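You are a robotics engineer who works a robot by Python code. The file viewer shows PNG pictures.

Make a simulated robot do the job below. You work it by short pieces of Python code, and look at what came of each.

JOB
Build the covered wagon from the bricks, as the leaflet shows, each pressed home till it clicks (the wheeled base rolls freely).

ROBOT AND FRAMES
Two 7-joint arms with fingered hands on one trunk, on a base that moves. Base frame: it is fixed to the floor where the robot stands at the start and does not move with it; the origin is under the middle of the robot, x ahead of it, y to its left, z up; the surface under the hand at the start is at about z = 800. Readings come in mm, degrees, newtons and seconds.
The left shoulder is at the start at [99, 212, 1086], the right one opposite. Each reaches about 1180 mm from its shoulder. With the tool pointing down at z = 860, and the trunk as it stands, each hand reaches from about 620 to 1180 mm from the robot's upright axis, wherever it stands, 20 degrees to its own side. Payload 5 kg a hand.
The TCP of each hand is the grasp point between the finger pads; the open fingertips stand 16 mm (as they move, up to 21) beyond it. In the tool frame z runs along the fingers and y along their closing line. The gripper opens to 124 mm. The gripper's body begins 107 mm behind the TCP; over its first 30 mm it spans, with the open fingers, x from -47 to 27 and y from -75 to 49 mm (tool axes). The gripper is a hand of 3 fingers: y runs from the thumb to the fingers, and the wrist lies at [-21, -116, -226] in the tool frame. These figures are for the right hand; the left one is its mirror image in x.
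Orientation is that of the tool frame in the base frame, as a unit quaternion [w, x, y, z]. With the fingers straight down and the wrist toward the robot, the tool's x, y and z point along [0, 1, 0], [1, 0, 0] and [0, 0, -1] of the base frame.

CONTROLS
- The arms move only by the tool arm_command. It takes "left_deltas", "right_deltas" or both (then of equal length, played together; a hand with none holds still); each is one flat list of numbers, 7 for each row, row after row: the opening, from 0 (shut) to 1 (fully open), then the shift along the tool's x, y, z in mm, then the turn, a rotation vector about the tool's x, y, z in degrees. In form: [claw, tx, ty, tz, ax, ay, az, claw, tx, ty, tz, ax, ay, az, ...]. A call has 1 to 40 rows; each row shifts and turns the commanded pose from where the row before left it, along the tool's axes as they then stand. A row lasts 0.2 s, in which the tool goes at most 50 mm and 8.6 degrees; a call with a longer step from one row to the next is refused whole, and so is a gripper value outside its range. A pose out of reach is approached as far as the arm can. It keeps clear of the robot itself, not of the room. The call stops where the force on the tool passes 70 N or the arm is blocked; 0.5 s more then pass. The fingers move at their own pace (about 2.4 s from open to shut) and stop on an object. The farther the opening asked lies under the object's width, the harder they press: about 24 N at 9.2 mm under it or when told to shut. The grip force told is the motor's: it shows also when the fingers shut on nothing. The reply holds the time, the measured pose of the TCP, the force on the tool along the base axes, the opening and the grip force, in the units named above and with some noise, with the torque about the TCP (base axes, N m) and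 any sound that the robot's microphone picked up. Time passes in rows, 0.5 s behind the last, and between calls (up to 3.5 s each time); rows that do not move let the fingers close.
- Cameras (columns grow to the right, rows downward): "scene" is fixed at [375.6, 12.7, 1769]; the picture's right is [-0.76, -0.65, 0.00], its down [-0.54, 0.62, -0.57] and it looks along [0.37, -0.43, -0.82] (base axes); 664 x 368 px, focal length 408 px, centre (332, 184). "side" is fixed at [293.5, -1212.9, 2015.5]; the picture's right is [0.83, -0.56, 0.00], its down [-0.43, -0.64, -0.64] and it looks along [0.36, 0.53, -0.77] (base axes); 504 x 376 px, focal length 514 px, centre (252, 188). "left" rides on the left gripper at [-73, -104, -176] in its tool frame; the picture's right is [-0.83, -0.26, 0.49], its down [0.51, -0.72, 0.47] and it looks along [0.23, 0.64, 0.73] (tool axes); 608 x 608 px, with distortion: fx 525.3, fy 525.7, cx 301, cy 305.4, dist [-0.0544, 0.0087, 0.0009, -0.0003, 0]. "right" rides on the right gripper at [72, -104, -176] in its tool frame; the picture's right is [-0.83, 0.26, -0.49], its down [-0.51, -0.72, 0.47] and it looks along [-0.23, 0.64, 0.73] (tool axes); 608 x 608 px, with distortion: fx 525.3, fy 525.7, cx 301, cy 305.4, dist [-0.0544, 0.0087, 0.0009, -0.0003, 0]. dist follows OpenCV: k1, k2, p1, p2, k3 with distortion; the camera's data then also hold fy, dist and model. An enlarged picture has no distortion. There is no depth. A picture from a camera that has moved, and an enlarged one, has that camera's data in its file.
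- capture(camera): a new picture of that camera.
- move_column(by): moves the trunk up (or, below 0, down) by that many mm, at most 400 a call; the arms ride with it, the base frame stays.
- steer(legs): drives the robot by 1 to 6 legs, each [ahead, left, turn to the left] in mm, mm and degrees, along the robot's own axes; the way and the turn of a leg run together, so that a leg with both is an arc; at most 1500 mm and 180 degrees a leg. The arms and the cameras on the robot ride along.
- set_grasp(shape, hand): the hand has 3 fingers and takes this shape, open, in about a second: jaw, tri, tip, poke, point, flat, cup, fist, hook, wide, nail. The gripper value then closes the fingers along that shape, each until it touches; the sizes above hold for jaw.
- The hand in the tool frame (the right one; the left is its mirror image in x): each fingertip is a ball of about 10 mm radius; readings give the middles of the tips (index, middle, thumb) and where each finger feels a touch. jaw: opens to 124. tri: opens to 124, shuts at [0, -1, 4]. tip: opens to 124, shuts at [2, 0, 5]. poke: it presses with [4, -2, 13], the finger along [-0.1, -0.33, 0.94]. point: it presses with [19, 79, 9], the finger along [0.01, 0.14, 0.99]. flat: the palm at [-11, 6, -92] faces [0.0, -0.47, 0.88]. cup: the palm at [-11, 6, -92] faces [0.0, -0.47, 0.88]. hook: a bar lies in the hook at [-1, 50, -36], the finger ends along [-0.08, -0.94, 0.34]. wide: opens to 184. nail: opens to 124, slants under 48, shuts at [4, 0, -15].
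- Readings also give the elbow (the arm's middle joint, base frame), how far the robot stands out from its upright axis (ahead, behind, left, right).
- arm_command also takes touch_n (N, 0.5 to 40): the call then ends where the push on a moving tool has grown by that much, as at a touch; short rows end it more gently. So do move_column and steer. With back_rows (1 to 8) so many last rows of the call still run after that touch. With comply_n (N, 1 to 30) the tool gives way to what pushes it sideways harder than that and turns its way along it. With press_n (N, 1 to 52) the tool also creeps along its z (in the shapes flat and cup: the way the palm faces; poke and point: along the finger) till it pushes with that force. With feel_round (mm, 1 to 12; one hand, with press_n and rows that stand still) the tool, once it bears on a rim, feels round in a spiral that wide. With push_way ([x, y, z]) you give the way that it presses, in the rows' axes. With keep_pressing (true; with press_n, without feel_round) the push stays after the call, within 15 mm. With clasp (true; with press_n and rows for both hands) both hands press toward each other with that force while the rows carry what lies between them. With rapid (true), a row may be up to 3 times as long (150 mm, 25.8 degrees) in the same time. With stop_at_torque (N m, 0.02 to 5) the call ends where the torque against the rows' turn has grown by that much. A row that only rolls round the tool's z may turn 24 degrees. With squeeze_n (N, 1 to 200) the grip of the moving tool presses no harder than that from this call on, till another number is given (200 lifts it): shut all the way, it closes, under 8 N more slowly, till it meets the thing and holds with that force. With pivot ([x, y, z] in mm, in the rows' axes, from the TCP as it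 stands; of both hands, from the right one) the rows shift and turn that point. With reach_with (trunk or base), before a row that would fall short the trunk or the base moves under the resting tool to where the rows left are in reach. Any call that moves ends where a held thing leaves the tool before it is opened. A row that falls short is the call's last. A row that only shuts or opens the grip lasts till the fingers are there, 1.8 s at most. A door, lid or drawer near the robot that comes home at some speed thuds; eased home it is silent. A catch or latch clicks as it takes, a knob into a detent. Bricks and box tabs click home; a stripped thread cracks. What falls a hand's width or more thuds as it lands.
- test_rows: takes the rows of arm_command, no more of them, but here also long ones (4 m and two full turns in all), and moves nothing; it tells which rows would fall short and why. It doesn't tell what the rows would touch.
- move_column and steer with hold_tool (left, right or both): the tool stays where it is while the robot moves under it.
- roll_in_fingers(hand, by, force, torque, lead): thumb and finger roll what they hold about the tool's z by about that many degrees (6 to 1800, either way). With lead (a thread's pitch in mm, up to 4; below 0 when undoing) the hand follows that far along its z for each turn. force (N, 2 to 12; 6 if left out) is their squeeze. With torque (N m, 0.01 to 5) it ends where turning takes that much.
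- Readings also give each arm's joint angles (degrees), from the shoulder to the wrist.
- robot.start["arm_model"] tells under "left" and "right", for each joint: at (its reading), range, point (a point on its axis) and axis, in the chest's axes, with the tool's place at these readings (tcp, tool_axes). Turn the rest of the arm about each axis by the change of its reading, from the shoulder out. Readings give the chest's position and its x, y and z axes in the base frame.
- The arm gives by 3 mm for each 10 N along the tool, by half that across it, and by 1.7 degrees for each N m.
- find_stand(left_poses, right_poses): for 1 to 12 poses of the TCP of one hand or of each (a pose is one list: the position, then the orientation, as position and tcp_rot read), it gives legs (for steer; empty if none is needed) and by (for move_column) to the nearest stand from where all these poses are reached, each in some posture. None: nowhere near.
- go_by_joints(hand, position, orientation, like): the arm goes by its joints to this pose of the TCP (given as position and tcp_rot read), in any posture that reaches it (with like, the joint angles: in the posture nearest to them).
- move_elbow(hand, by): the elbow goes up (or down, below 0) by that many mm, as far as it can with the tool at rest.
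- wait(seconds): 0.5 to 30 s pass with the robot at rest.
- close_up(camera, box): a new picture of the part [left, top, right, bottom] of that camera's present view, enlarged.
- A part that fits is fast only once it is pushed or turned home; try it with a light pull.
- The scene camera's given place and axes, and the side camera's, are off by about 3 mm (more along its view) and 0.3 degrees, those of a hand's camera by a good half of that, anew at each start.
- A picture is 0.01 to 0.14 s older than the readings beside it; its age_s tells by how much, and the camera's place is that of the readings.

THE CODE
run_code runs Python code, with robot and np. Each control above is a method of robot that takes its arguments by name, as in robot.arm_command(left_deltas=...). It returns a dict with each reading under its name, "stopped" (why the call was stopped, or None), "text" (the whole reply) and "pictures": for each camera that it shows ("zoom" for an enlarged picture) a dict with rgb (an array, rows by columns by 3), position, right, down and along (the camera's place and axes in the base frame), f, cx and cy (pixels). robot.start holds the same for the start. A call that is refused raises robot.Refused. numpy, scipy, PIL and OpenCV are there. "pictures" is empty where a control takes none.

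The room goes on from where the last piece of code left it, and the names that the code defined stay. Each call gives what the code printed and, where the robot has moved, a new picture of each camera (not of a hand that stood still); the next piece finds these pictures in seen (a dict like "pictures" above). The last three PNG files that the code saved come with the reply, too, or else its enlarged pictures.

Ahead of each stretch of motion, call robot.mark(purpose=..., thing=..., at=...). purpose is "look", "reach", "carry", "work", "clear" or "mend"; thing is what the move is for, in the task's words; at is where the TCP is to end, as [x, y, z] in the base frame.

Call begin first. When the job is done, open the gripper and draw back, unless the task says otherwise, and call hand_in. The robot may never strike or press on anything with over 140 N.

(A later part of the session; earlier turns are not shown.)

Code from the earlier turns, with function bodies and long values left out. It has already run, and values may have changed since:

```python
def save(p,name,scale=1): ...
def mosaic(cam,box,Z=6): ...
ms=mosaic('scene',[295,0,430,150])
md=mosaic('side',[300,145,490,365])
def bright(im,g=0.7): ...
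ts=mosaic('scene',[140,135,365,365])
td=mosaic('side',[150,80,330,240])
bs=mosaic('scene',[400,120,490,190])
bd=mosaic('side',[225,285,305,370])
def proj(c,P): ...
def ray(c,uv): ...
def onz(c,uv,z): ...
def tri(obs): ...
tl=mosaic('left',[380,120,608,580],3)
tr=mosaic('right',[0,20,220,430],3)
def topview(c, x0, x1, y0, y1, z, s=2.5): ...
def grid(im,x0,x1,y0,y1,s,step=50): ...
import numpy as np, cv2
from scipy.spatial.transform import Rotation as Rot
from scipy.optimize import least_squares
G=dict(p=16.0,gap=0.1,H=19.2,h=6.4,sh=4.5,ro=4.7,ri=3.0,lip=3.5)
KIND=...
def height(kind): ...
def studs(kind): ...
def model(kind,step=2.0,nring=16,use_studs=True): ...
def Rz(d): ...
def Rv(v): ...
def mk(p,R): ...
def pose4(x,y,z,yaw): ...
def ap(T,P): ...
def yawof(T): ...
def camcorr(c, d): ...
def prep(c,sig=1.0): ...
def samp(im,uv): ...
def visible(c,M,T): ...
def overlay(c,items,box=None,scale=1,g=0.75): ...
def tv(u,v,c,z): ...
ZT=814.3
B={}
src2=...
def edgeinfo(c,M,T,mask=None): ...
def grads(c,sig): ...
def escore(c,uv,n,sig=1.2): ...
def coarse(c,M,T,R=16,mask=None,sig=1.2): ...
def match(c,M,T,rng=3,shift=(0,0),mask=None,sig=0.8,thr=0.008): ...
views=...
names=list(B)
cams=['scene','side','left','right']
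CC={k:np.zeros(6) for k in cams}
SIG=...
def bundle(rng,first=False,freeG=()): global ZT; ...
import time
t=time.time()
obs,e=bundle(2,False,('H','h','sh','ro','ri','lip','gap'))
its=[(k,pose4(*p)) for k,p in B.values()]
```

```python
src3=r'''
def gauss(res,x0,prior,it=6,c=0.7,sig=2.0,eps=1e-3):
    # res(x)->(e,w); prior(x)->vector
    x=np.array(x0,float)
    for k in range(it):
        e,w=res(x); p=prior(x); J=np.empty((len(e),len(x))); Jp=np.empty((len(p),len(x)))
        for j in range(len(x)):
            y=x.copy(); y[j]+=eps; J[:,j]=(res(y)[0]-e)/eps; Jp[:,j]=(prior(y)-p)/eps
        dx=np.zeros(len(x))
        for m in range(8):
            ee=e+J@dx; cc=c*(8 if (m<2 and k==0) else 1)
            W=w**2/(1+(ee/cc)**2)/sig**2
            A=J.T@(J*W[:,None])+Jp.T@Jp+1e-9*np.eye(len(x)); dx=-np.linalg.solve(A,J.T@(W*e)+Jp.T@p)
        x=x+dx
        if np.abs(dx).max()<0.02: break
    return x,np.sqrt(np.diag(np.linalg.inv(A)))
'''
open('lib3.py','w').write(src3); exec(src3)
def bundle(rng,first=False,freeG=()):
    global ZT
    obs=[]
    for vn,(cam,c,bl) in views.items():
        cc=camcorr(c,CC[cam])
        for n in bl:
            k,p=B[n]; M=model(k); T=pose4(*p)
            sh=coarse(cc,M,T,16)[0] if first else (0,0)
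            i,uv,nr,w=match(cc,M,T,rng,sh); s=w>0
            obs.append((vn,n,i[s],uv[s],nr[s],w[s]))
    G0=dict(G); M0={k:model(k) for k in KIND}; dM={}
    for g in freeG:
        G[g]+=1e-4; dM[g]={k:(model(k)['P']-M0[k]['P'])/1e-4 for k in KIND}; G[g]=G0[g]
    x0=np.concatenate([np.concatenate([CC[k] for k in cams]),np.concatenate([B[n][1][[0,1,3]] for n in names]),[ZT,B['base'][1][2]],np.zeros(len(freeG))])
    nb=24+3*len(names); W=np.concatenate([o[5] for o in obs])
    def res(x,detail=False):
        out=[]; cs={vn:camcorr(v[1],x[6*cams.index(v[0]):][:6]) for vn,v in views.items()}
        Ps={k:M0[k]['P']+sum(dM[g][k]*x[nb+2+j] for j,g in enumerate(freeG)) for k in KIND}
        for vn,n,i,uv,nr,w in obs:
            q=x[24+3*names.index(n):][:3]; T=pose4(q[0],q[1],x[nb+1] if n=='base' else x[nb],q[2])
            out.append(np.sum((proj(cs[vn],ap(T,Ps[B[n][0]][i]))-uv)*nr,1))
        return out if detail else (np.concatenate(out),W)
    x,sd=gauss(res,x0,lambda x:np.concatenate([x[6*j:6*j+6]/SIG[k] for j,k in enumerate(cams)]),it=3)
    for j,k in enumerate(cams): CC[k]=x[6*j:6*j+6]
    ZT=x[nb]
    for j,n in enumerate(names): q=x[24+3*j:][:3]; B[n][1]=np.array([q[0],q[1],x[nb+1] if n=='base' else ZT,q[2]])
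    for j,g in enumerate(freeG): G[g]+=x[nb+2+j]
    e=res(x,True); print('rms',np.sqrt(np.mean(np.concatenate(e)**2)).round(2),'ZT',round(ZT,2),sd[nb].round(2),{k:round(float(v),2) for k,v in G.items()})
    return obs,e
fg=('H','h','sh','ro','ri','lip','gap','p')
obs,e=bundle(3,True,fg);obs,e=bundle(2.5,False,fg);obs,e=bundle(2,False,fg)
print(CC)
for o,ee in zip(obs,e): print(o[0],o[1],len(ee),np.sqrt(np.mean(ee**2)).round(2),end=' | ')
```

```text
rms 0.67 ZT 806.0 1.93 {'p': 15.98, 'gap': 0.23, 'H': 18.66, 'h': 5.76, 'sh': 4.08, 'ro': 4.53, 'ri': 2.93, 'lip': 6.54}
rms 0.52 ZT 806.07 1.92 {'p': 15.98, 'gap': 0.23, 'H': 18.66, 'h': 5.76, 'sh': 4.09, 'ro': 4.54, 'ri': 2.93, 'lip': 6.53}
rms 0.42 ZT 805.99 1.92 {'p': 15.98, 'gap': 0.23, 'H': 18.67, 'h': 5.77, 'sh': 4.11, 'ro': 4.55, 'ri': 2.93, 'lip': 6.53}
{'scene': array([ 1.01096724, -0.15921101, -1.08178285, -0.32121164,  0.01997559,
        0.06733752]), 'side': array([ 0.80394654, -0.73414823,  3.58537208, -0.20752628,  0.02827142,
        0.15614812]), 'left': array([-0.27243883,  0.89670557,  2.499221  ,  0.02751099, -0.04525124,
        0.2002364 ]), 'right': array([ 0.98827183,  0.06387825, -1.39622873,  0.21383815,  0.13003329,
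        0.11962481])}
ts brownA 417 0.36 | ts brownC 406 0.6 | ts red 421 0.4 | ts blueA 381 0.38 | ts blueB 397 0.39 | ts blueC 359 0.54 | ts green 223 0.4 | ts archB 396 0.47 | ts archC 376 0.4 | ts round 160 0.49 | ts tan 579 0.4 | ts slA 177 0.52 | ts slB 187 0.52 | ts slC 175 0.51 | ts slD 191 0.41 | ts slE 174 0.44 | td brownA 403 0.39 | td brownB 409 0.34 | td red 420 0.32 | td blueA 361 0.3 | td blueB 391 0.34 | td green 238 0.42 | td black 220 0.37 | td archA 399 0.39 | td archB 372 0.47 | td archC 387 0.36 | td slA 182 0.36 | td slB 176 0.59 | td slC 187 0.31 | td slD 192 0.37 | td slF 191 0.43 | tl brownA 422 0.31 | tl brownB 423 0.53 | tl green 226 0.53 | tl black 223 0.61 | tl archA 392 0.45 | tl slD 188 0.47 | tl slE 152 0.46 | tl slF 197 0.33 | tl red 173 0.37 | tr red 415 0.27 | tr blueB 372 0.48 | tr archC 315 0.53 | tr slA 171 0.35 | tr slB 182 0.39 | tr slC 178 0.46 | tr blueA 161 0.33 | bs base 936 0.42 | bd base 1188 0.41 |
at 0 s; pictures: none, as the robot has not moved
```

```python
G['p']=16.0
obs,e=bundle(2,False,('H','h','sh','ro','ri','lip','gap'))
for n,(k,p) in B.items(): print(n,k,p.round(1))
cs=lambda c:camcorr(c,CC['scene']); cd=lambda c:camcorr(c,CC['side'])
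print('leaflet TL',tri([(cs(ms),(37,312)),(cd(md),(376,46))]))
print('leaflet BL',tri([(cs(ms),(263,875)),(cd(md),(26,538))]))
BL=tri([(cs(ms),(263,875)),(cd(md),(26,538))])[0]; TL=tri([(cs(ms),(37,312)),(cd(md),(376,46))])[0]
print('BR',onz(cd(md),(590,1312),BL[2]),'TR',onz(cd(md),(1095,826),TL[2]))
fs=mosaic('scene',[380,0,560,260],3); fd=mosaic('side',[130,170,440,376],3)
save(fs,'a.png',1.5); save(fd,'b.png',1.2)
print('wheel/table', onz(cs(bs),np.array([(1080,320),(500,840)])/2,800), onz(cd(bd),np.array([(0,470),(295,1020)])/2,800))
```

```text
rms 0.42 ZT 805.41 1.23 {'p': 16.0, 'gap': 0.23, 'H': 18.68, 'h': 5.78, 'sh': 4.11, 'ro': 4.56, 'ri': 2.93, 'lip': 6.53}
brownA b24 [1035.8 -174.5  805.4  -79.7]
brownB b24 [ 930.8 -144.1  805.4  -49.3]
brownC b24 [ 697.4 -158.3  805.4  -95.6]
red b24 [1024.1 -297.2  805.4 -143.2]
blueA p24 [ 929.3 -250.   805.4 -121. ]
blueB p24 [ 869.7 -382.8  805.4 -163.9]
blueC p24 [ 774.2 -138.7  805.4  153. ]
green b22 [ 858.  -141.2  805.4 -100.5]
black p22 [928.5 -47.3 805.4 -73.1]
archA arch [ 835.5  -52.1  805.4 -102.7]
archB arch [ 726.1 -299.1  805.4  -82.5]
archC arch [ 738.7 -405.7  805.4  -48.8]
round round [ 745.2 -228.8  805.4 -119.1]
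tan p26 [ 810.  -254.8  805.4  -82. ]
slA slope [1053.1 -403.3  805.4 -170.6]
slB slope [ 970.5 -394.6  805.4  -45.6]
slC slope [ 905.6 -318.7  805.4 -147.4]
slD slope [784.5 -29.1 805.4 -41.9]
slE slope [714.6 -71.  805.4 -46.3]
slF slope [1010.2  -55.8  805.4  105.8]
base base [ 627.8 -780.3  822.1   84.2]
leaflet TL (array([1032.04450775, -626.90288568, 1064.7460317 ]), [0.02, 0.02])
leaflet BL (array([ 882.32638067, -611.62188068,  802.71277217]), [0.11, 0.11])
BR [  838.8445774  -1030.25246604   802.71277217] TR [  986.66196777 -1044.81606262  1064.7460317 ]
wheel/table [[ 528.6558388  -912.86310614  800.        ]
 [ 555.92491869 -679.20006678  800.        ]] [[ 552.14779757 -711.93580209  800.        ]
 [ 538.38601041 -842.3408164   800.        ]]
at 0 s; pictures: a.png, b.png
```

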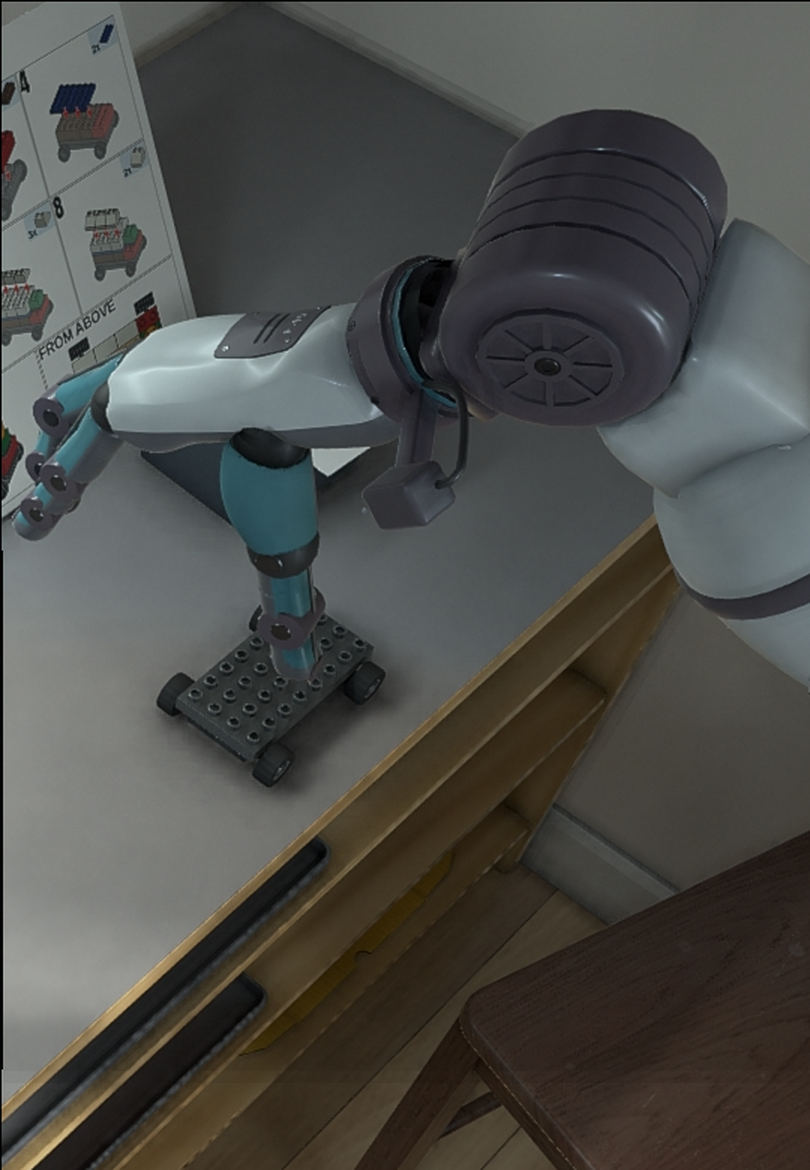

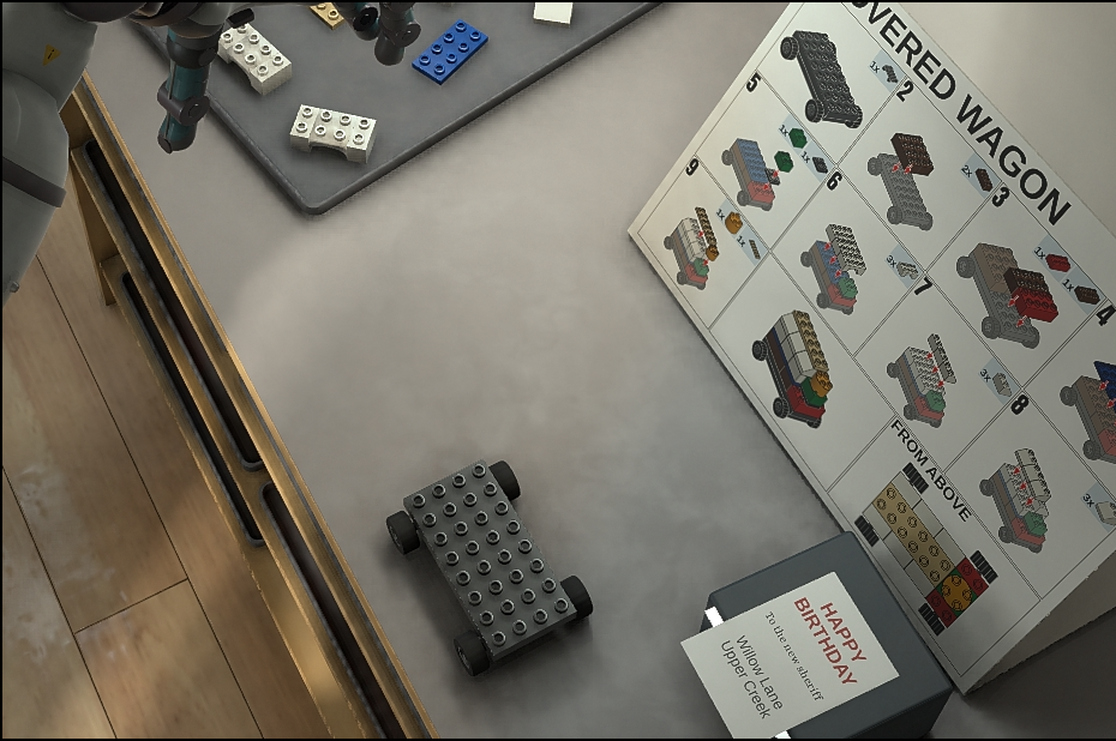

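```python
print('wall',onz(cs(fs),np.array([(245,5),(530,140),(140,65)])/1.5,802))
print('box',tri([(cs(fs),np.array((141,452))/1.5),(cd(fd),np.array((852,532))/1.2)]), onz(cd(fd),np.array([(712,592),(852,532),(952,682),(682,642)])/1.2,870))
src4=r'''
def q2R(q): return Rot.from_quat([q[1],q[2],q[3],q[0]]).as_matrix()
def R2q(R): q=Rot.from_matrix(R).as_quat(); return [float(q[3]),float(q[0]),float(q[1]),float(q[2])]
R0=np.array([[0,1,0],[1,0,0],[0,0,-1.]])
def Rtool(yaw,tx=0,ty=0): return Rz(yaw)@R0@Rv([tx,ty,0])   # yaw = heading of the tool's y
def tcp(r,h='right'): return mk(r[h+'_position'],q2R(r[h+'_tcp_rot']))
def tyaw(T): return np.degrees(np.arctan2(T[1,1],T[0,1]))
AM=robot.start['arm_model']
def chest(r): return mk(r['chest position'],np.array(r['chest axes']).T)
def fk(q,h,C,pts=False):
    m=AM[h]; T=np.eye(4); ps=[]; ax=[]
    for j in range(7):
        a=np.array(m['axis'][j]); a=a/np.linalg.norm(a); p=np.array(m['point'][j]); ps.append(ap(C@T,p)); ax.append((C@T)[:3,:3]@a)
        R=Rv(a*(q[j]-m['at'][j])); T=T@mk(p-R@p,R)
    A=np.array(m['tool_axes']).T; U,_,V=np.linalg.svd(A)
    T=C@T@mk(m['tcp'],U@V)
    return (T,np.array(ps),np.array(ax)) if pts else T
def ik(T,q,h,C,it=60):
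    q=np.array(q,float); lim=np.array(AM[h]['range'])
    for k in range(it):
        F,ps,ax=fk(q,h,C,True)
        e=np.r_[(T[:3,3]-F[:3,3])/300,Rot.from_matrix(T[:3,:3]@F[:3,:3].T).as_rotvec()]
        if np.abs(e).max()<1e-3: break
        J=np.r_[np.cross(ax,F[:3,3]-ps).T/300,ax.T]
        for m in range(3):
            dq=J.T@np.linalg.solve(J@J.T+1e-3*np.eye(6),e); dq=np.degrees(dq); dq*=min(1,10/np.abs(dq).max())
            bad=((q+dq<lim[:,0])|(q+dq>lim[:,1]))&((q<=lim[:,0]+.01)|(q>=lim[:,1]-.01))
            if not bad.any(): break
            J[:,bad]=0
        q=np.clip(q+dq,lim[:,0],lim[:,1])
    return q,np.linalg.norm(e[:3])*300,np.degrees(np.linalg.norm(e[3:]))
def rows_from(T0,Ts,claws):
    out=[]; P=T0
    for T,c in zip(Ts,claws):
        D=np.linalg.inv(P)@T
        out+=[float(np.clip(c,0,1))]+[float(v) for v in D[:3,3]]+[float(v) for v in Rot.from_matrix(D[:3,:3]).as_rotvec(degrees=True)]
        P=T
    return out
'''
open('lib4.py','w').write(src4); exec(src4)
S=robot.start; C0=chest(S)
print(fk(S['right_joint angles'],'right',C0).round(2))
Tr=tcp(S)
def test(Ts,h='right',T0=None):
    r=robot.test_rows(**{h+'_deltas':rows_from(Tr if T0 is None else T0,Ts,[1]*len(Ts))}); return r
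r=test([mk([627,-780,900],Rtool(-6)),mk([627,-780,845],Rtool(-6))]); print(r)
r=test([mk([627,-780,900],Rtool(-96)),mk([627,-780,845],Rtool(-96))]); print(r['text'])
r=test([mk([627,-780,900],Rtool(84)),mk([627,-780,845],Rtool(84))]); print(r['text'])
```

```text
wall [[ 1081.34908683 -1464.67388596   802.        ]
 [  785.31017659 -1451.14810672   802.        ]
 [ 1101.7251523  -1324.02499628   802.        ]]
box (array([ 831.56615663, -906.79618259,  821.8461532 ]), [14.44, 14.44]) [[  721.83416882  -897.58276203   870.        ]
 [  825.17728349  -917.59461402   870.        ]
 [  808.27597107 -1028.39119093   870.        ]
 [  684.64194021  -912.6652881    870.        ]]
[[ 0.00000e+00  1.00000e+00 -0.00000e+00  6.21570e+02]
 [ 1.00000e+00 -0.00000e+00  0.00000e+00 -5.54620e+02]
 [ 0.00000e+00 -0.00000e+00 -1.00000e+00  1.11821e+03]
 [ 0.00000e+00  0.00000e+00  0.00000e+00  1.00000e+00]]
{'stopped': None, 'text': 'every row is in reach\nright fingertips at the last pose, as now bent (base frame): [[698.0, -779.0, 841.0], [697.0, -804.0, 840.0], [555.0, -773.0, 843.0]]', 'every row is in reach': '', 'right fingertips at the last pose, as now bent (base frame)': [[698.0, -779.0, 841.0], [697.0, -804.0, 840.0], [555.0, -773.0, 843.0]], 'pictures': {}}
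every row is in reach
right fingertips at the last pose, as now bent (base frame): [[628.0, -852.0, 841.0], [603.0, -850.0, 840.0], [634.0, -709.0, 843.0]]
every row is in reach
right fingertips at the last pose, as now bent (base frame): [[625.0, -709.0, 841.0], [650.0, -710.0, 840.0], [619.0, -852.0, 843.0]]
at 0 s; pictures: scene, side
```

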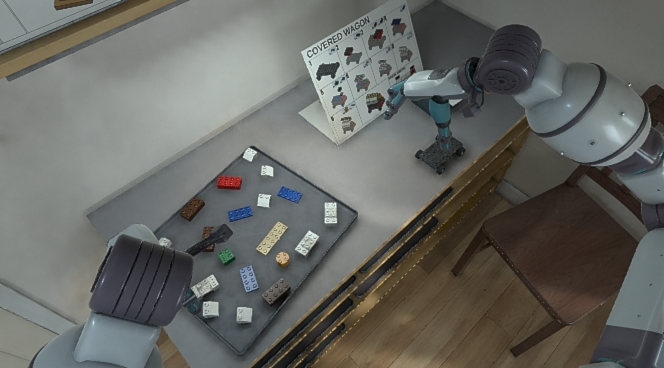

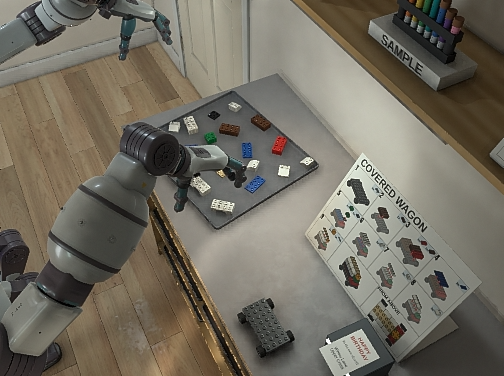

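```python
sc=cs(S['pictures']['scene']); sd_=cd(S['pictures']['side'])
print('table back edge',onz(sc,np.array([(86,215),(290,88)]),802),onz(sd_,np.array([(278,73),(350,150)]),802))
n1=np.cross(ray(sc,(0,82)),ray(sc,(190,0))); n2=np.cross(ray(sd_,(285,0)),ray(sd_,(504,205)))
for y in(0,-400,-800):
    print('shelf edge',np.linalg.solve([n1,n2,[0,1,0]],[n1@sc['position'],n2@sd_['position'],y]))
def wrap(a): return (a+180)%360-180
for n,(k,p) in B.items():
    if n=='base': continue
    s=''
    for d in(0,90,180,270):
        yw=wrap(p[3]+d)
        if abs(yw)>135: continue
        r=test([mk([p[0],p[1],900],Rtool(yw)),mk([p[0],p[1],820],Rtool(yw))])
        s+=' [%s %.0f %s]'%('x' if d%180==0 else 'y',yw,'ok' if 'every row is in reach' in r else 'NO')
    print(n,s)
```

```text
table back edge [[1250.08544935   24.84667517  802.        ]
 [1174.81480863 -699.68272326  802.        ]] [[1251.49788545   20.78298793  802.        ]
 [1210.06520006 -432.83308908  802.        ]]
shelf edge [ 989.18930974    0.         1396.45811474]
shelf edge [ 960.4553522  -400.         1380.57990158]
shelf edge [ 931.72139466 -800.         1364.70168842]
brownA  [x -80 NO] [y 10 NO] [x 100 NO]
brownB  [x -49 NO] [y 41 ok] [x 131 NO]
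brownC  [x -96 NO] [y -6 ok] [x 84 ok]
red  [y -53 NO] [x 37 ok] [y 127 NO]
blueA  [x -121 NO] [y -31 ok] [x 59 ok]
blueB  [y -74 ok] [x 16 ok] [y 106 ok]
blueC  [y -117 NO] [x -27 ok] [y 63 ok]
green  [x -100 NO] [y -10 ok] [x 80 ok]
black  [x -73 NO] [y 17 NO] [x 107 NO]
archA  [x -103 NO] [y -13 NO] [x 77 ok]
archB  [x -82 ok] [y 8 ok] [x 98 ok]
archC  [x -49 ok] [y 41 ok] [x 131 ok]
round  [x -119 NO] [y -29 ok] [x 61 ok]
tan  [x -82 ok] [y 8 ok] [x 98 ok]
slA  [y -81 NO] [x 9 ok] [y 99 NO]
slB  [x -46 ok] [y 44 ok] [x 134 NO]
slC  [y -57 ok] [x 33 ok] [y 123 NO]
slD  [x -42 NO] [y 48 ok] [y -132 NO]
slE  [x -46 NO] [y 44 ok] [x 134 ok]
slF  [x 106 NO] [x -74 NO] [y 16 NO]
at 0 s; pictures: scene, side
```

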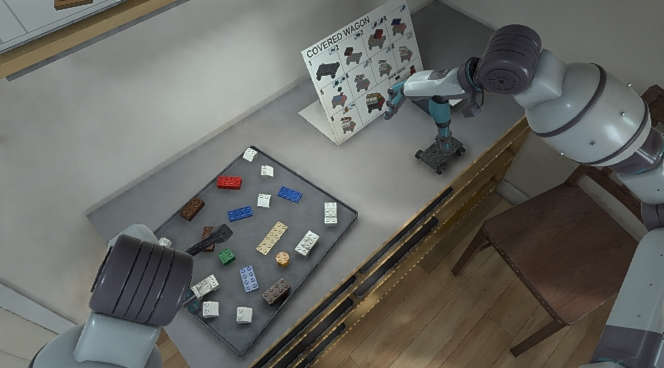

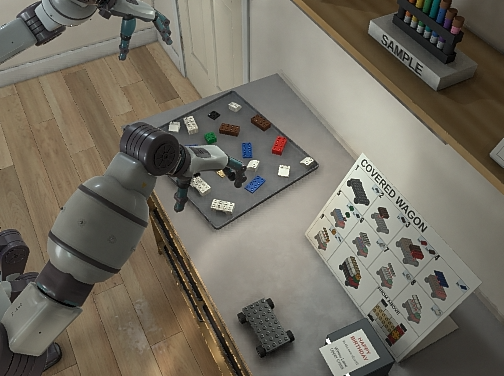

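```python
for n,yw in(('brownA',-80),('brownA',10),('brownB',-49),('black',17),('slD',-42),('slF',16),('slA',-81),('brownC',-96)):
    p=B[n][1]; r=test([mk([p[0],p[1],900],Rtool(yw)),mk([p[0],p[1],820],Rtool(yw))]); print(n,yw,r['text'].split('\nright fingertips')[0])
q0=S['right_joint angles']
def ikpath(Ta,Tb,q,h,C,n=12):
    d=Rot.from_matrix(Tb[:3,:3]@Ta[:3,:3].T).as_rotvec()
    for u in np.linspace(0,1,n)[1:]:
        q,e,a=ik(mk(Ta[:3,3]*(1-u)+Tb[:3,3]*u,Rot.from_rotvec(d*u).as_matrix()@Ta[:3,:3]),q,h,C,25)
    return q,e,a
for n,(k,p) in B.items():
    s=''
    for d in(0,90,180,270):
        yw=wrap(p[3]+d)
        if abs(yw)>135: continue
        q,e,a=ikpath(Tr,mk([p[0],p[1],820],Rtool(yw)),q0,'right',C0)
        s+=' [%s %.0f e%.0f el%.0f j6 %.0f]'%('x' if d%180==0 else 'y',yw,e,q[3],q[5])
    print(n,s)
```

```text
brownA -80 right hand would fall short: row 1, 2 (row 1: joint 2 at its end (1 is at the shoulder); short by 143.0 mm and 18.0 degrees; another posture of the arm reaches the last pose; with reach_with the robot looks for a place from which the rows are in reach)
brownA 10 right hand would fall short: row 1, 2 (row 1: joint 2 at its end (1 is at the shoulder); short by 27.0 mm and 0.0 degrees; another posture of the arm reaches the last pose; with reach_with the robot looks for a place from which the rows are in reach)
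brownB -49 right hand would fall short: row 1, 2 (row 1: joint 2 at its end (1 is at the shoulder); short by 46.0 mm and 4.0 degrees; another posture of the arm reaches the last pose; with reach_with the robot looks for a place from which the rows are in reach)
black 17 right hand would fall short: row 1, 2 (row 1: joint 2 at its end (1 is at the shoulder); short by 18.0 mm and 1.0 degrees; another posture of the arm reaches the last pose; with reach_with the robot looks for a place from which the rows are in reach)
slD -42 right hand would fall short: row 1, 2 (row 1: the arm would meet the other arm; short by 83.0 mm and 6.0 degrees; another posture of the arm reaches the last pose; with reach_with the robot looks for a place from which the rows are in reach)
slF 16 right hand would fall short: row 1, 2 (row 1: joint 2 at its end (1 is at the shoulder); short by 77.0 mm and 2.0 degrees; another posture of the arm reaches the last pose; with reach_with the robot looks for a place from which the rows are in reach)
slA -81 right hand would fall short: row 1, 2 (row 1: joint 2 at its end (1 is at the shoulder); short by 65.0 mm and 10.0 degrees; another posture of the arm reaches the last pose; with reach_with the robot looks for a place from which the rows are in reach)
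brownC -96 right hand would fall short: row 1, 2 (row 1: the arm would meet the other arm; short by 16.0 mm and 3.0 degrees; another posture of the arm reaches the last pose; with reach_with the robot looks for a place from which the rows are in reach)
brownA  [x -80 e129 el72 j6 -96] [y 10 e21 el65 j6 -52] [x 100 e105 el46 j6 -70]
brownB  [x -49 e61 el83 j6 -94] [y 41 e0 el78 j6 -31] [x 131 e75 el58 j6 -84]
brownC  [x -96 e1 el106 j6 -115] [y -6 e0 el126 j6 -53] [x 84 e0 el106 j6 -40]
red  [y -53 e37 el63 j6 -85] [x 37 e0 el50 j6 -44] [y 127 e94 el39 j6 -92]
blueA  [x -121 e62 el72 j6 -115] [y -31 e0 el86 j6 -59] [x 59 e0 el68 j6 -46]
blueB  [y -74 e0 el86 j6 -74] [x 16 e0 el90 j6 -26] [y 106 e0 el48 j6 -85]
blueC  [y -117 e38 el92 j6 -115] [x -27 e0 el112 j6 -69] [y 63 e0 el101 j6 -31]
green  [x -100 e59 el89 j6 -115] [y -10 e0 el100 j6 -54] [x 80 e0 el78 j6 -49]
black  [x -73 e186 el83 j6 -111] [y 17 e20 el84 j6 -57] [x 107 e98 el62 j6 -71]
archA  [x -103 e102 el96 j6 -115] [y -13 e0 el101 j6 -81] [x 77 e0 el84 j6 -43]
archB  [x -82 e0 el109 j6 -82] [y 8 e0 el119 j6 -37] [x 98 e0 el92 j6 -60]
archC  [x -49 e0 el114 j6 -65] [y 41 e0 el102 j6 -33] [x 131 e0 el74 j6 -87]
round  [x -119 e4 el91 j6 -109] [y -29 e0 el118 j6 -60] [x 61 e0 el104 j6 -33]
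tan  [x -82 e0 el94 j6 -94] [y 8 e0 el107 j6 -32] [x 98 e0 el77 j6 -64]
slA  [y -81 e62 el51 j6 -89] [x 9 e0 el46 j6 -38] [y 99 e78 el28 j6 -82]
slB  [x -46 e0 el73 j6 -56] [y 44 e0 el54 j6 -48] [x 134 e66 el32 j6 -104]
slC  [y -57 e0 el85 j6 -71] [x 33 e0 el81 j6 -31] [y 123 e18 el41 j6 -101]
slD  [x -42 e48 el107 j6 -102] [y 48 e0 el103 j6 -27] [y -132 e115 el89 j6 -115]
slE  [x -46 e8 el115 j6 -115] [y 44 e0 el116 j6 -21] [x 134 e0 el87 j6 -73]
slF  [x 106 e144 el56 j6 -64] [x -74 e232 el74 j6 -101] [y 16 e88 el73 j6 -57]
base  [x 84 e0 el47 j6 -91] [x -96 e0 el92 j6 -105] [y -6 e0 el88 j6 -76]
at 0 s; pictures: scene, side
```

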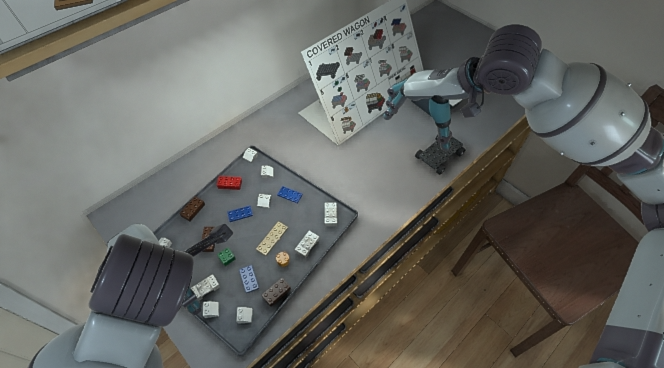

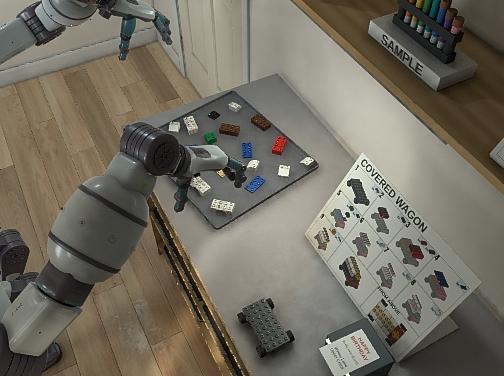

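```python
rng=np.random.default_rng(0)
def sols(T,h,C,n=60):
    lim=np.array(AM[h]['range']); out=[]
    for i in range(n):
        q=rng.uniform(lim[:,0],lim[:,1]); q,e,a=ik(T,q,h,C,50)
        if e<1 and a<.5:
            el=fk(q,h,C,True)[1][3]; out.append((np.min(np.minimum(q-lim[:,0],lim[:,1]-q)),q,el))
    return sorted(out,key=lambda t:-t[0])
for n,yw in(('base',-6),('base',-96),('brownA',-80),('slF',16),('slF',-74),('black',17),('slD',-42),('slA',9)):
    p=B[n][1]; ss=sols(mk([p[0],p[1],825],Rtool(yw)),'right',C0,40); print(n,yw,len(ss))
    for m,q,el in ss[:12:2]: print('   ',round(m),q.round(),el.round())
Z=816
ims=[topview(c,640,1100,-470,30,Z,2.4) for c in(cs(ts),cd(td))]
grid(((ims[0].astype(int)+ims[1])//2).astype(np.uint8),640,1100,-470,30,2.4).save('a.png')
```

```text
<string>:26: RuntimeWarning: divide by zero encountered in scalar divide
base -6 25
    45 [ 24.  70.  31.  88.  73. -70.  -6.] [  99. -668.  938.]
    19 [151.  19. 116.  88. 103.  65.  72.] [ 506. -399. 1259.]
    14 [  60.   41.   41.   88.   37. -101.  -27.] [ 264. -541.  779.]
    9 [  4. 138. -40.  88.  57.  27.  81.] [ 305. -548. 1360.]
    8 [ 162.   98. -125.   88.   87.  -54.   -3.] [  79. -690. 1046.]
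    4 [ 98.  16.  70.  88. 160. 108. 108.] [ 501. -379.  884.]
base -96 28
    24 [  8. 123.  -8.  92. -98.  63. -64.] [ 254. -614. 1297.]
    22 [ 144.   84. -114.   92.   56.  -93.  105.] [ 179. -685. 1097.]
    20 [ 125.   85.  -93.   92. -126.   95.  -77.] [ 177. -685. 1083.]
    20 [119.  85. -87.  92.  53. -95. 103.] [ 177. -685. 1079.]
    17 [ 86.  84. -50.  92.  50. -98. 101.] [ 176. -684. 1052.]
    16 [ 154.   84. -125.   92.   57.  -92.  105.] [ 180. -685. 1106.]
brownA -80 22
    25 [ 131.    3. -119.   30.   82.  -90.  106.] [ 579. -206. 1108.]
    24 [ 130.    3. -117.   30. -101.   91.  -74.] [ 579. -207. 1105.]
    20 [ 126.    5. -100.   30. -117.   95.  -75.] [ 579. -215. 1082.]
    14 [ 110.   -8.   -7.   30.  -33. -101.   83.] [ 563. -143.  986.]
    13 [110. -10.   1.  29. -42. -99.  81.] [ 561. -130.  986.]
    12 [110. -11.   6.  29. -47. -98.  80.] [ 560. -122.  987.]
slF 16 11
    43 [108.  20. -60.  65.  51. -69.  23.] [ 543. -348.  964.]
    19 [ 114.   23.  -71.   65. -122.   64. -153.] [ 546. -364. 1002.]
    9 [ 147.   14. -138.   66.  -71.   30. -148.] [ 549. -306. 1226.]
    6 [ 100.   13.  -40.   65. -144.   77. -166.] [ 534. -301.  904.]
    2 [ 95. -21.  22.  65. 162.  83. 156.] [501. -51. 879.]
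    0 [ 150.   10. -147.   65.  121.  -25.   27.] [ 546. -278. 1248.]
slF -74 13
    21 [ 130.   -1. -110.   36.   74.  -94.  110.] [ 577. -170. 1105.]
    9 [ 106.  -14.  -12.   36.  -32. -105.   82.] [546. -88. 962.]
    2 [ 106.  -21.   10.   36.  126.  100. -103.] [534. -49. 966.]
    2 [106. -21.  12.  36. -57. -99.  77.] [533. -44. 967.]
    1 [107. -22.  16.  36. -60. -98.  76.] [531. -38. 970.]
    0 [ 139.   -8. -147.   36.  111.  -82.  109.] [ 566. -126. 1159.]
black 17 10
    49 [115.  30. -77.  84.  58. -66.  38.] [ 523. -424. 1012.]
    36 [ 99.  23. -51.  84.  43. -79.  27.] [ 510. -376.  901.]
    29 [ 112.   30.  -72.   84. -125.   68. -143.] [ 521. -420.  991.]
    18 [ 83.  -5.  -8.  84.   7. -94.  -5.] [ 473. -168.  789.]
    1 [ 84. -22.  14.  84. -14. -93. -24.] [454. -37. 815.]
slD -42 17
    23 [ 147.   19. -121.  102. -107.   83.  -55.] [ 537. -342. 1235.]
    6 [ 119.   26.  -85.  102. -130.  109.  -69.] [ 543. -387. 1032.]
    0 [ 111.   24.  -75.  102.   41. -115.  105.] [ 535. -378.  975.]
    0 [  71.  -17.  -16.  102.  -41. -115.   37.] [389. -64. 734.]
    0 [ 165.    2. -147.  102.  -88.   57.  -51.] [ 490. -211. 1366.]
    0 [ 110.   24.  -75.  102.   41. -115.  105.] [ 535. -377.  972.]
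slA 9 20
    44 [111.  34. -54.  46.  64. -62.  -3.] [ 502. -456.  996.]
    44 [116.  36. -71.  46.  76. -57.  -1.] [ 500. -469. 1030.]
    41 [101.  21. -12.  46.  31. -74. -15.] [ 521. -379.  929.]
    31 [102.   8.  21.  46.   2. -79. -29.] [ 544. -292.  926.]
    18 [115.  -5.  68.  46. -40. -72. -49.] [ 573. -201. 1010.]
    7 [141.   1. 140.  46.  75.  44. 121.] [ 568. -246. 1184.]
at 0 s; pictures: a.png
```

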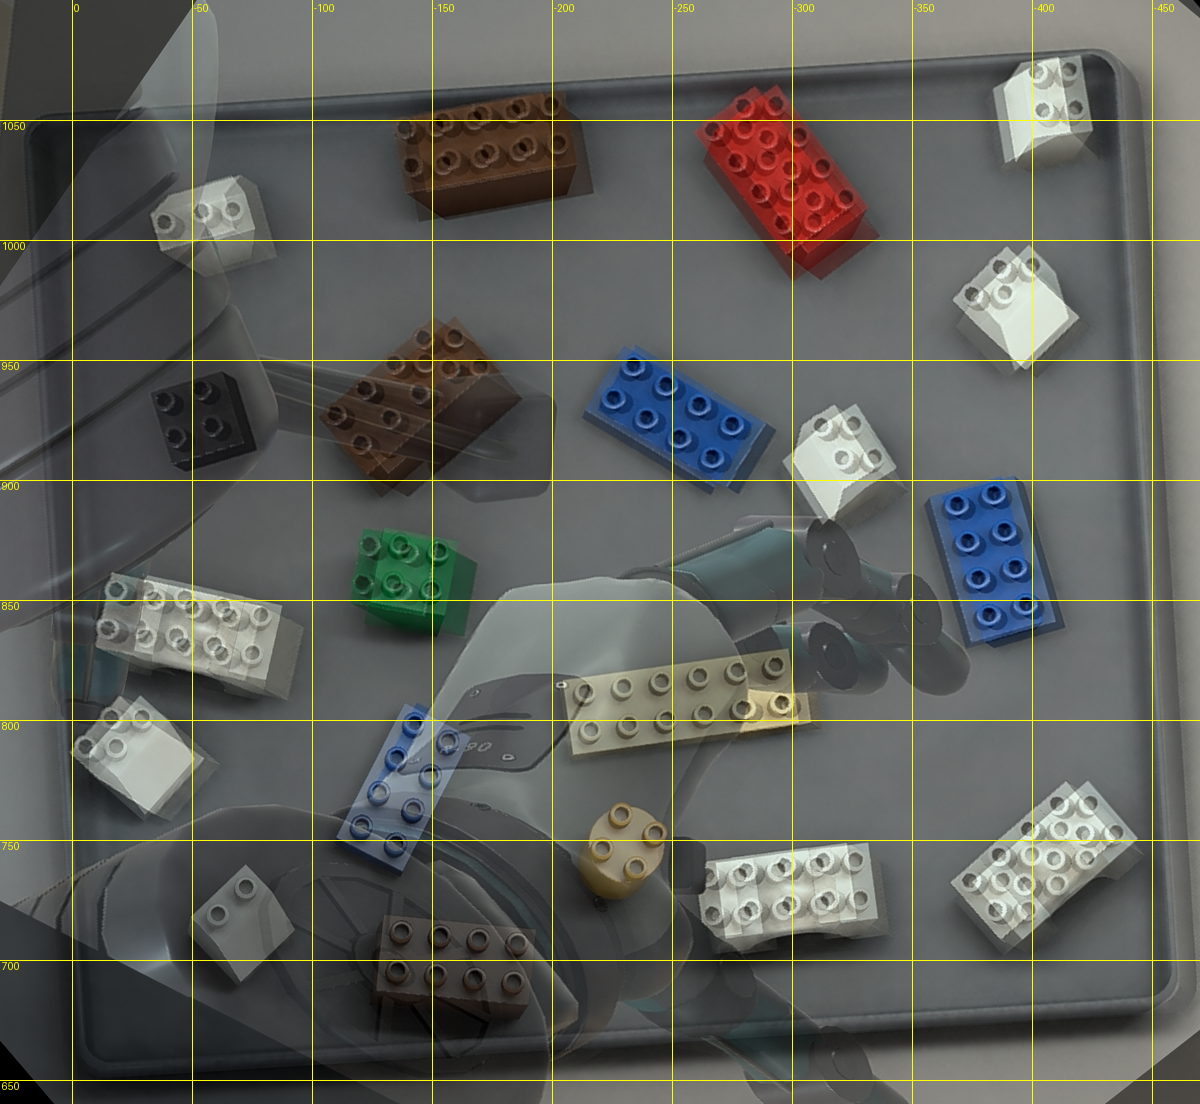

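```python
robot.mark(purpose='reach',thing='brown brick',at=[931,-144,825])
r=robot.set_grasp(shape='tip',hand='right'); print(r['text'])
LAST=r
a=mosaic('scene',[370,50,480,170]); b=mosaic('side',[150,130,270,225])
save(a,'a.png',1.3); save(b,'b.png',1.3)
```

```text
clock: 0.9
left_position: [746.0, -0.6, 1128.6]
left_tcp_rot: [0.001, 0.707, 0.707, 0.0]
left_contact_force: [-0.3, -0.1, 0.1]
left_ft_torque: [-0.01, 0.0, 0.0]
left_grip_width: 123.7
left_finger_force: 0.1
left_shape: jaw
left_fingertips: [[-8.4, 70.9, 4.4], [16.0, 72.0, 5.1], [0.8, -71.9, 2.2]]
left_joint angles: [123.0, 21.9, -51.3, 103.8, 55.6, -115.2, 61.1]
left_elbow: [554.1, 366.0, 1085.2]
right_position: [621.3, -553.9, 1117.9]
right_tcp_rot: [0.0, 0.707, 0.707, 0.0]
right_contact_force: [0.8, 0.3, -0.6]
right_ft_torque: [0.02, 0.0, -0.03]
right_grip_width: 118.9
right_finger_force: 0.1
right_shape: tip
right_fingertips: [[1.0, 67.2, 3.9], [-13.0, -3.9, -51.0], [0.6, -71.4, 1.7]]
right_joint angles: [40.6, 94.5, 24.7, 107.5, 91.3, -81.3, 19.6]
right_elbow: [129.0, -685.9, 1142.5]
trunk travel left (down, up): [-275.0, 288.0]
robot x, y, heading: [-1.8, -2.0, -0.1]
stands out: [842.0, 297.0, 452.0, 764.0]
chest position: [83.1, -0.3, 1098.4]
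chest axes: [[0.8074, 0.0, -0.59], [0.0, 1.0, 0.0], [0.59, 0.0, 0.8074]]
at 1 s; pictures: scene, right, side, a.png, b.png
```

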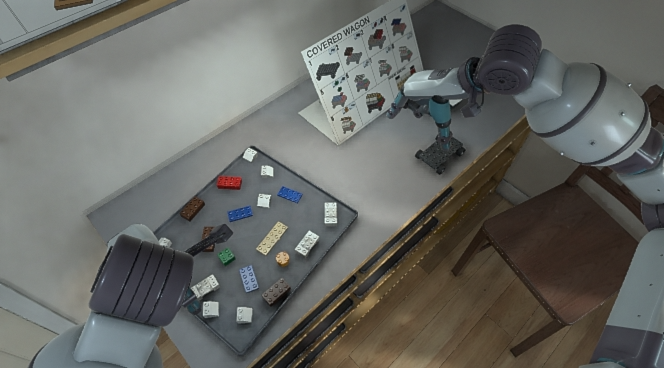

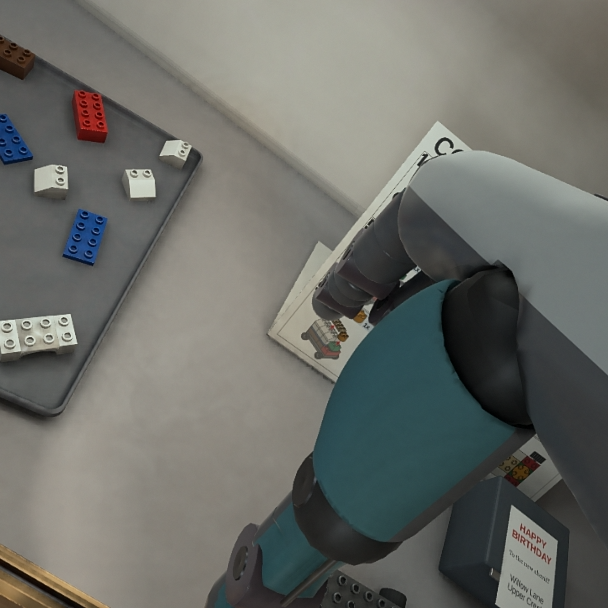

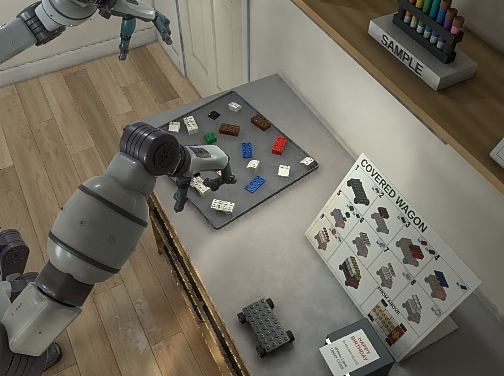

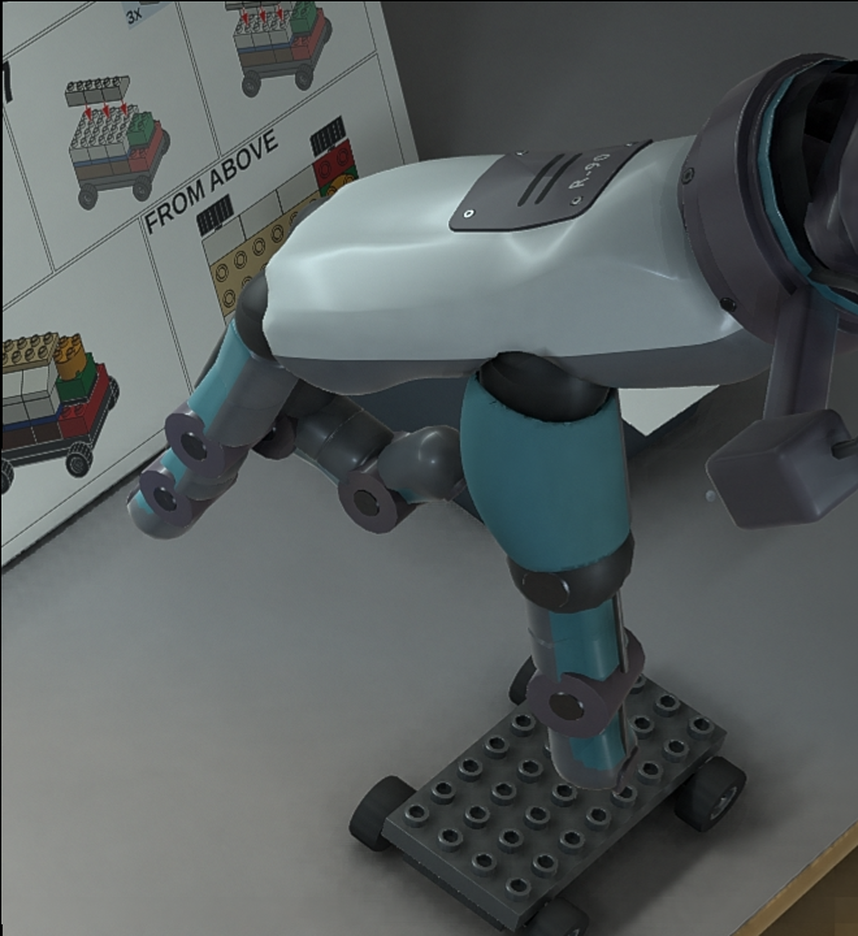

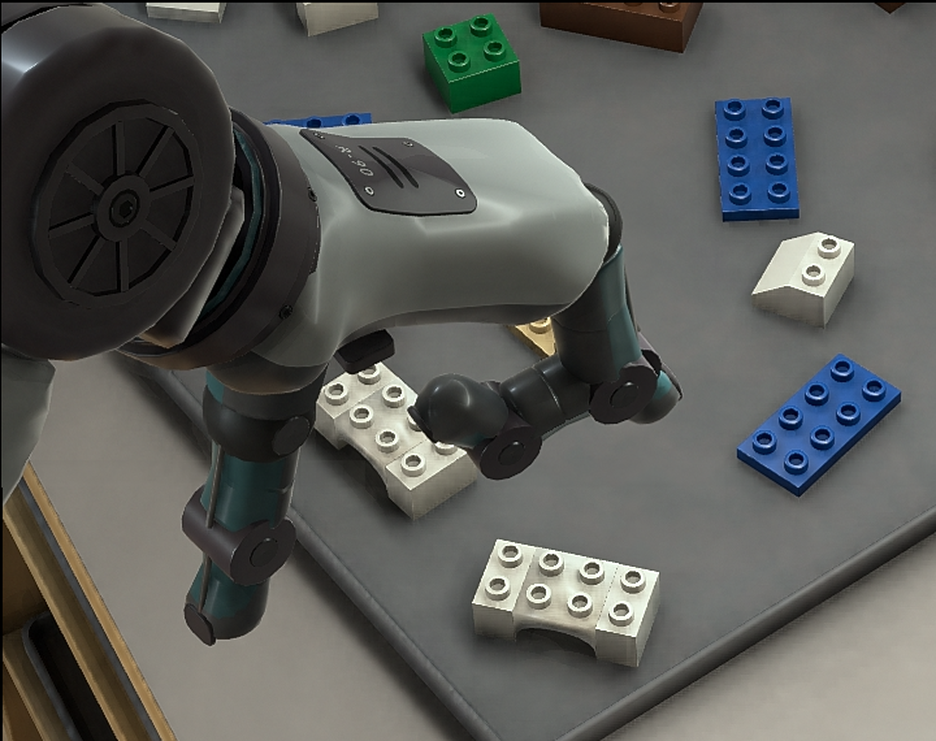

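```python
src5=r'''
def bez(pts,rad):
    pts=[np.array(p,float) for p in pts]; out=[pts[0]]
    for i in range(1,len(pts)-1):
        a,b,c=pts[i-1],pts[i],pts[i+1]; la=np.linalg.norm(a-b); lc=np.linalg.norm(c-b); r=rad[i-1] if np.ndim(rad) else rad
        ra=min(r,la*(.8 if i==1 else .5)); rc=min(r,lc*(.8 if i==len(pts)-2 else .5))
        p0=b+(a-b)/max(la,1e-9)*ra; p2=b+(c-b)/max(lc,1e-9)*rc
        for t in np.linspace(0,1,15): out.append((1-t)**2*p0+2*t*(1-t)*b+t*t*p2)
    out.append(pts[-1]); out=np.array(out)
    s=np.r_[0,np.cumsum(np.linalg.norm(np.diff(out,axis=0),axis=1))]+np.arange(len(out))*1e-6
    ss=np.linspace(0,s[-1],400)
    return np.stack([np.interp(ss,s,out[:,k]) for k in range(3)],1),ss
def plan(T0,via,T1,c0,c1,rad=120,m0=15,m1=15,vmax=46,v0=6,v1=5,acc=11,cr=(.1,.7),dyaw=None):
    # smooth path; the turn is spread over the way between m0 mm after the start and m1 mm before the end
    P,s=bez([T0[:3,3]]+list(via)+[T1[:3,3]],rad); L=s[-1]
    if m0+m1>.8*L: m0=m1=0
    x=np.clip((s-m0)/max(L-m0-m1,1e-6),0,1); u=.5*x+.5*(x*x*(3-2*x))
    dy=wrap(tyaw(T1)-tyaw(T0)) if dyaw is None else dyaw
    rest=Rot.from_matrix((Rz(dy)@T0[:3,:3]).T@T1[:3,:3]).as_rotvec(degrees=True)
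    ang=np.hypot(dy,np.linalg.norm(rest))
    e=np.r_[0,np.cumsum(np.maximum(np.diff(s),np.diff(u)*ang*vmax/8.0))]+np.arange(len(s))*1e-9; E=e[-1]
    for n in range(1,200):
        k=np.arange(n); v=np.minimum(np.minimum(v0+acc*k,v1+acc*(n-1-k)),vmax)
        if v.sum()>=E: break
    ee=np.cumsum(v)*E/v.sum(); Ts=[]; cl=[]
    for j,q in enumerate(ee):
        p=[np.interp(q,e,P[:,k]) for k in range(3)]; w=np.interp(q,e,u)
        Ts.append(mk(p,Rz(dy*w)@T0[:3,:3]@Rv(rest*w)))
        cl.append(c0+(c1-c0)*np.clip(((j+1)/n-cr[0])/(cr[1]-cr[0]),0,1))
    return Ts,cl
def brief(r,h='right'):
    T=tcp(r,h); tl_=Rot.from_matrix(Rtool(tyaw(T)).T@T[:3,:3]).as_rotvec(degrees=True)
    print('t',r['clock'],'p',np.round(T[:3,3],1),'yaw %.1f tilt'%tyaw(T),tl_[:2].round(1),'F',r[h+'_contact_force'],'w',r[h+'_grip_width'],'gf',r[h+'_finger_force'],'tips',r[h+'_fingertips'][0],r[h+'_fingertips'][2],'q',np.round(r[h+'_joint angles']).astype(int).tolist(),'el',np.round(r[h+'_elbow']).astype(int).tolist(),'stopped:',r['stopped'])
    std=set(robot.start.keys())
    ex={k:v for k,v in r.items() if k not in std}
    if ex: print('   ',ex)
'''
open('lib5.py','w').write(src5); exec(src5)
Tl=tcp(LAST,'left'); Tr=tcp(LAST)
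Lts,_=plan(Tl,[],mk([600,480,1125],Rtool(10)),1,1)
print(len(Lts),robot.test_rows(left_deltas=rows_from(Tl,Lts,[1]*len(Lts)))['text'].split('\n')[0])
pB=B['brownB'][1]; pA=B['brownA'][1]
for via in([],[[650,-520,960]],[[700,-480,940]]):
    Ts,cl=plan(Tr,via+[[pB[0],pB[1],930]],mk([pB[0],pB[1],870],Rtool(40.7)),1,.4)
    Ts2=Ts+[mk([pA[0],pA[1],870],Rtool(-20)),mk([pA[0],pA[1],830],Rtool(-80))]
    Ls=Lts+[Lts[-1]]*(len(Ts2)-len(Lts))
    r=robot.test_rows(right_deltas=rows_from(Tr,Ts2,[1]*len(Ts2)),left_deltas=rows_from(Tl,Ls,[1]*len(Ls))); print(via,len(Ts),r['text'].split('\n')[0])
```

```text
16 every row is in reach
[] 18 right hand would fall short: row 19, 20 (row 19: joint 2 at its end (1 is at the shoulder); short by 41.0 mm and 23.0 degrees; another posture of the arm reaches the last pose; with reach_with the robot looks for a place from which the rows are in reach)
[[650, -520, 960]] 19 right hand would fall short: row 20, 21 (row 20: joint 2 at its end (1 is at the shoulder); short by 41.0 mm and 23.0 degrees; another posture of the arm reaches the last pose; with reach_with the robot looks for a place from which the rows are in reach)
[[700, -480, 940]] 18 right hand would fall short: row 19, 20 (row 19: joint 2 at its end (1 is at the shoulder); short by 41.0 mm and 23.0 degrees; another posture of the arm reaches the last pose; with reach_with the robot looks for a place from which the rows are in reach)
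at 1 s; pictures: scene, side
```

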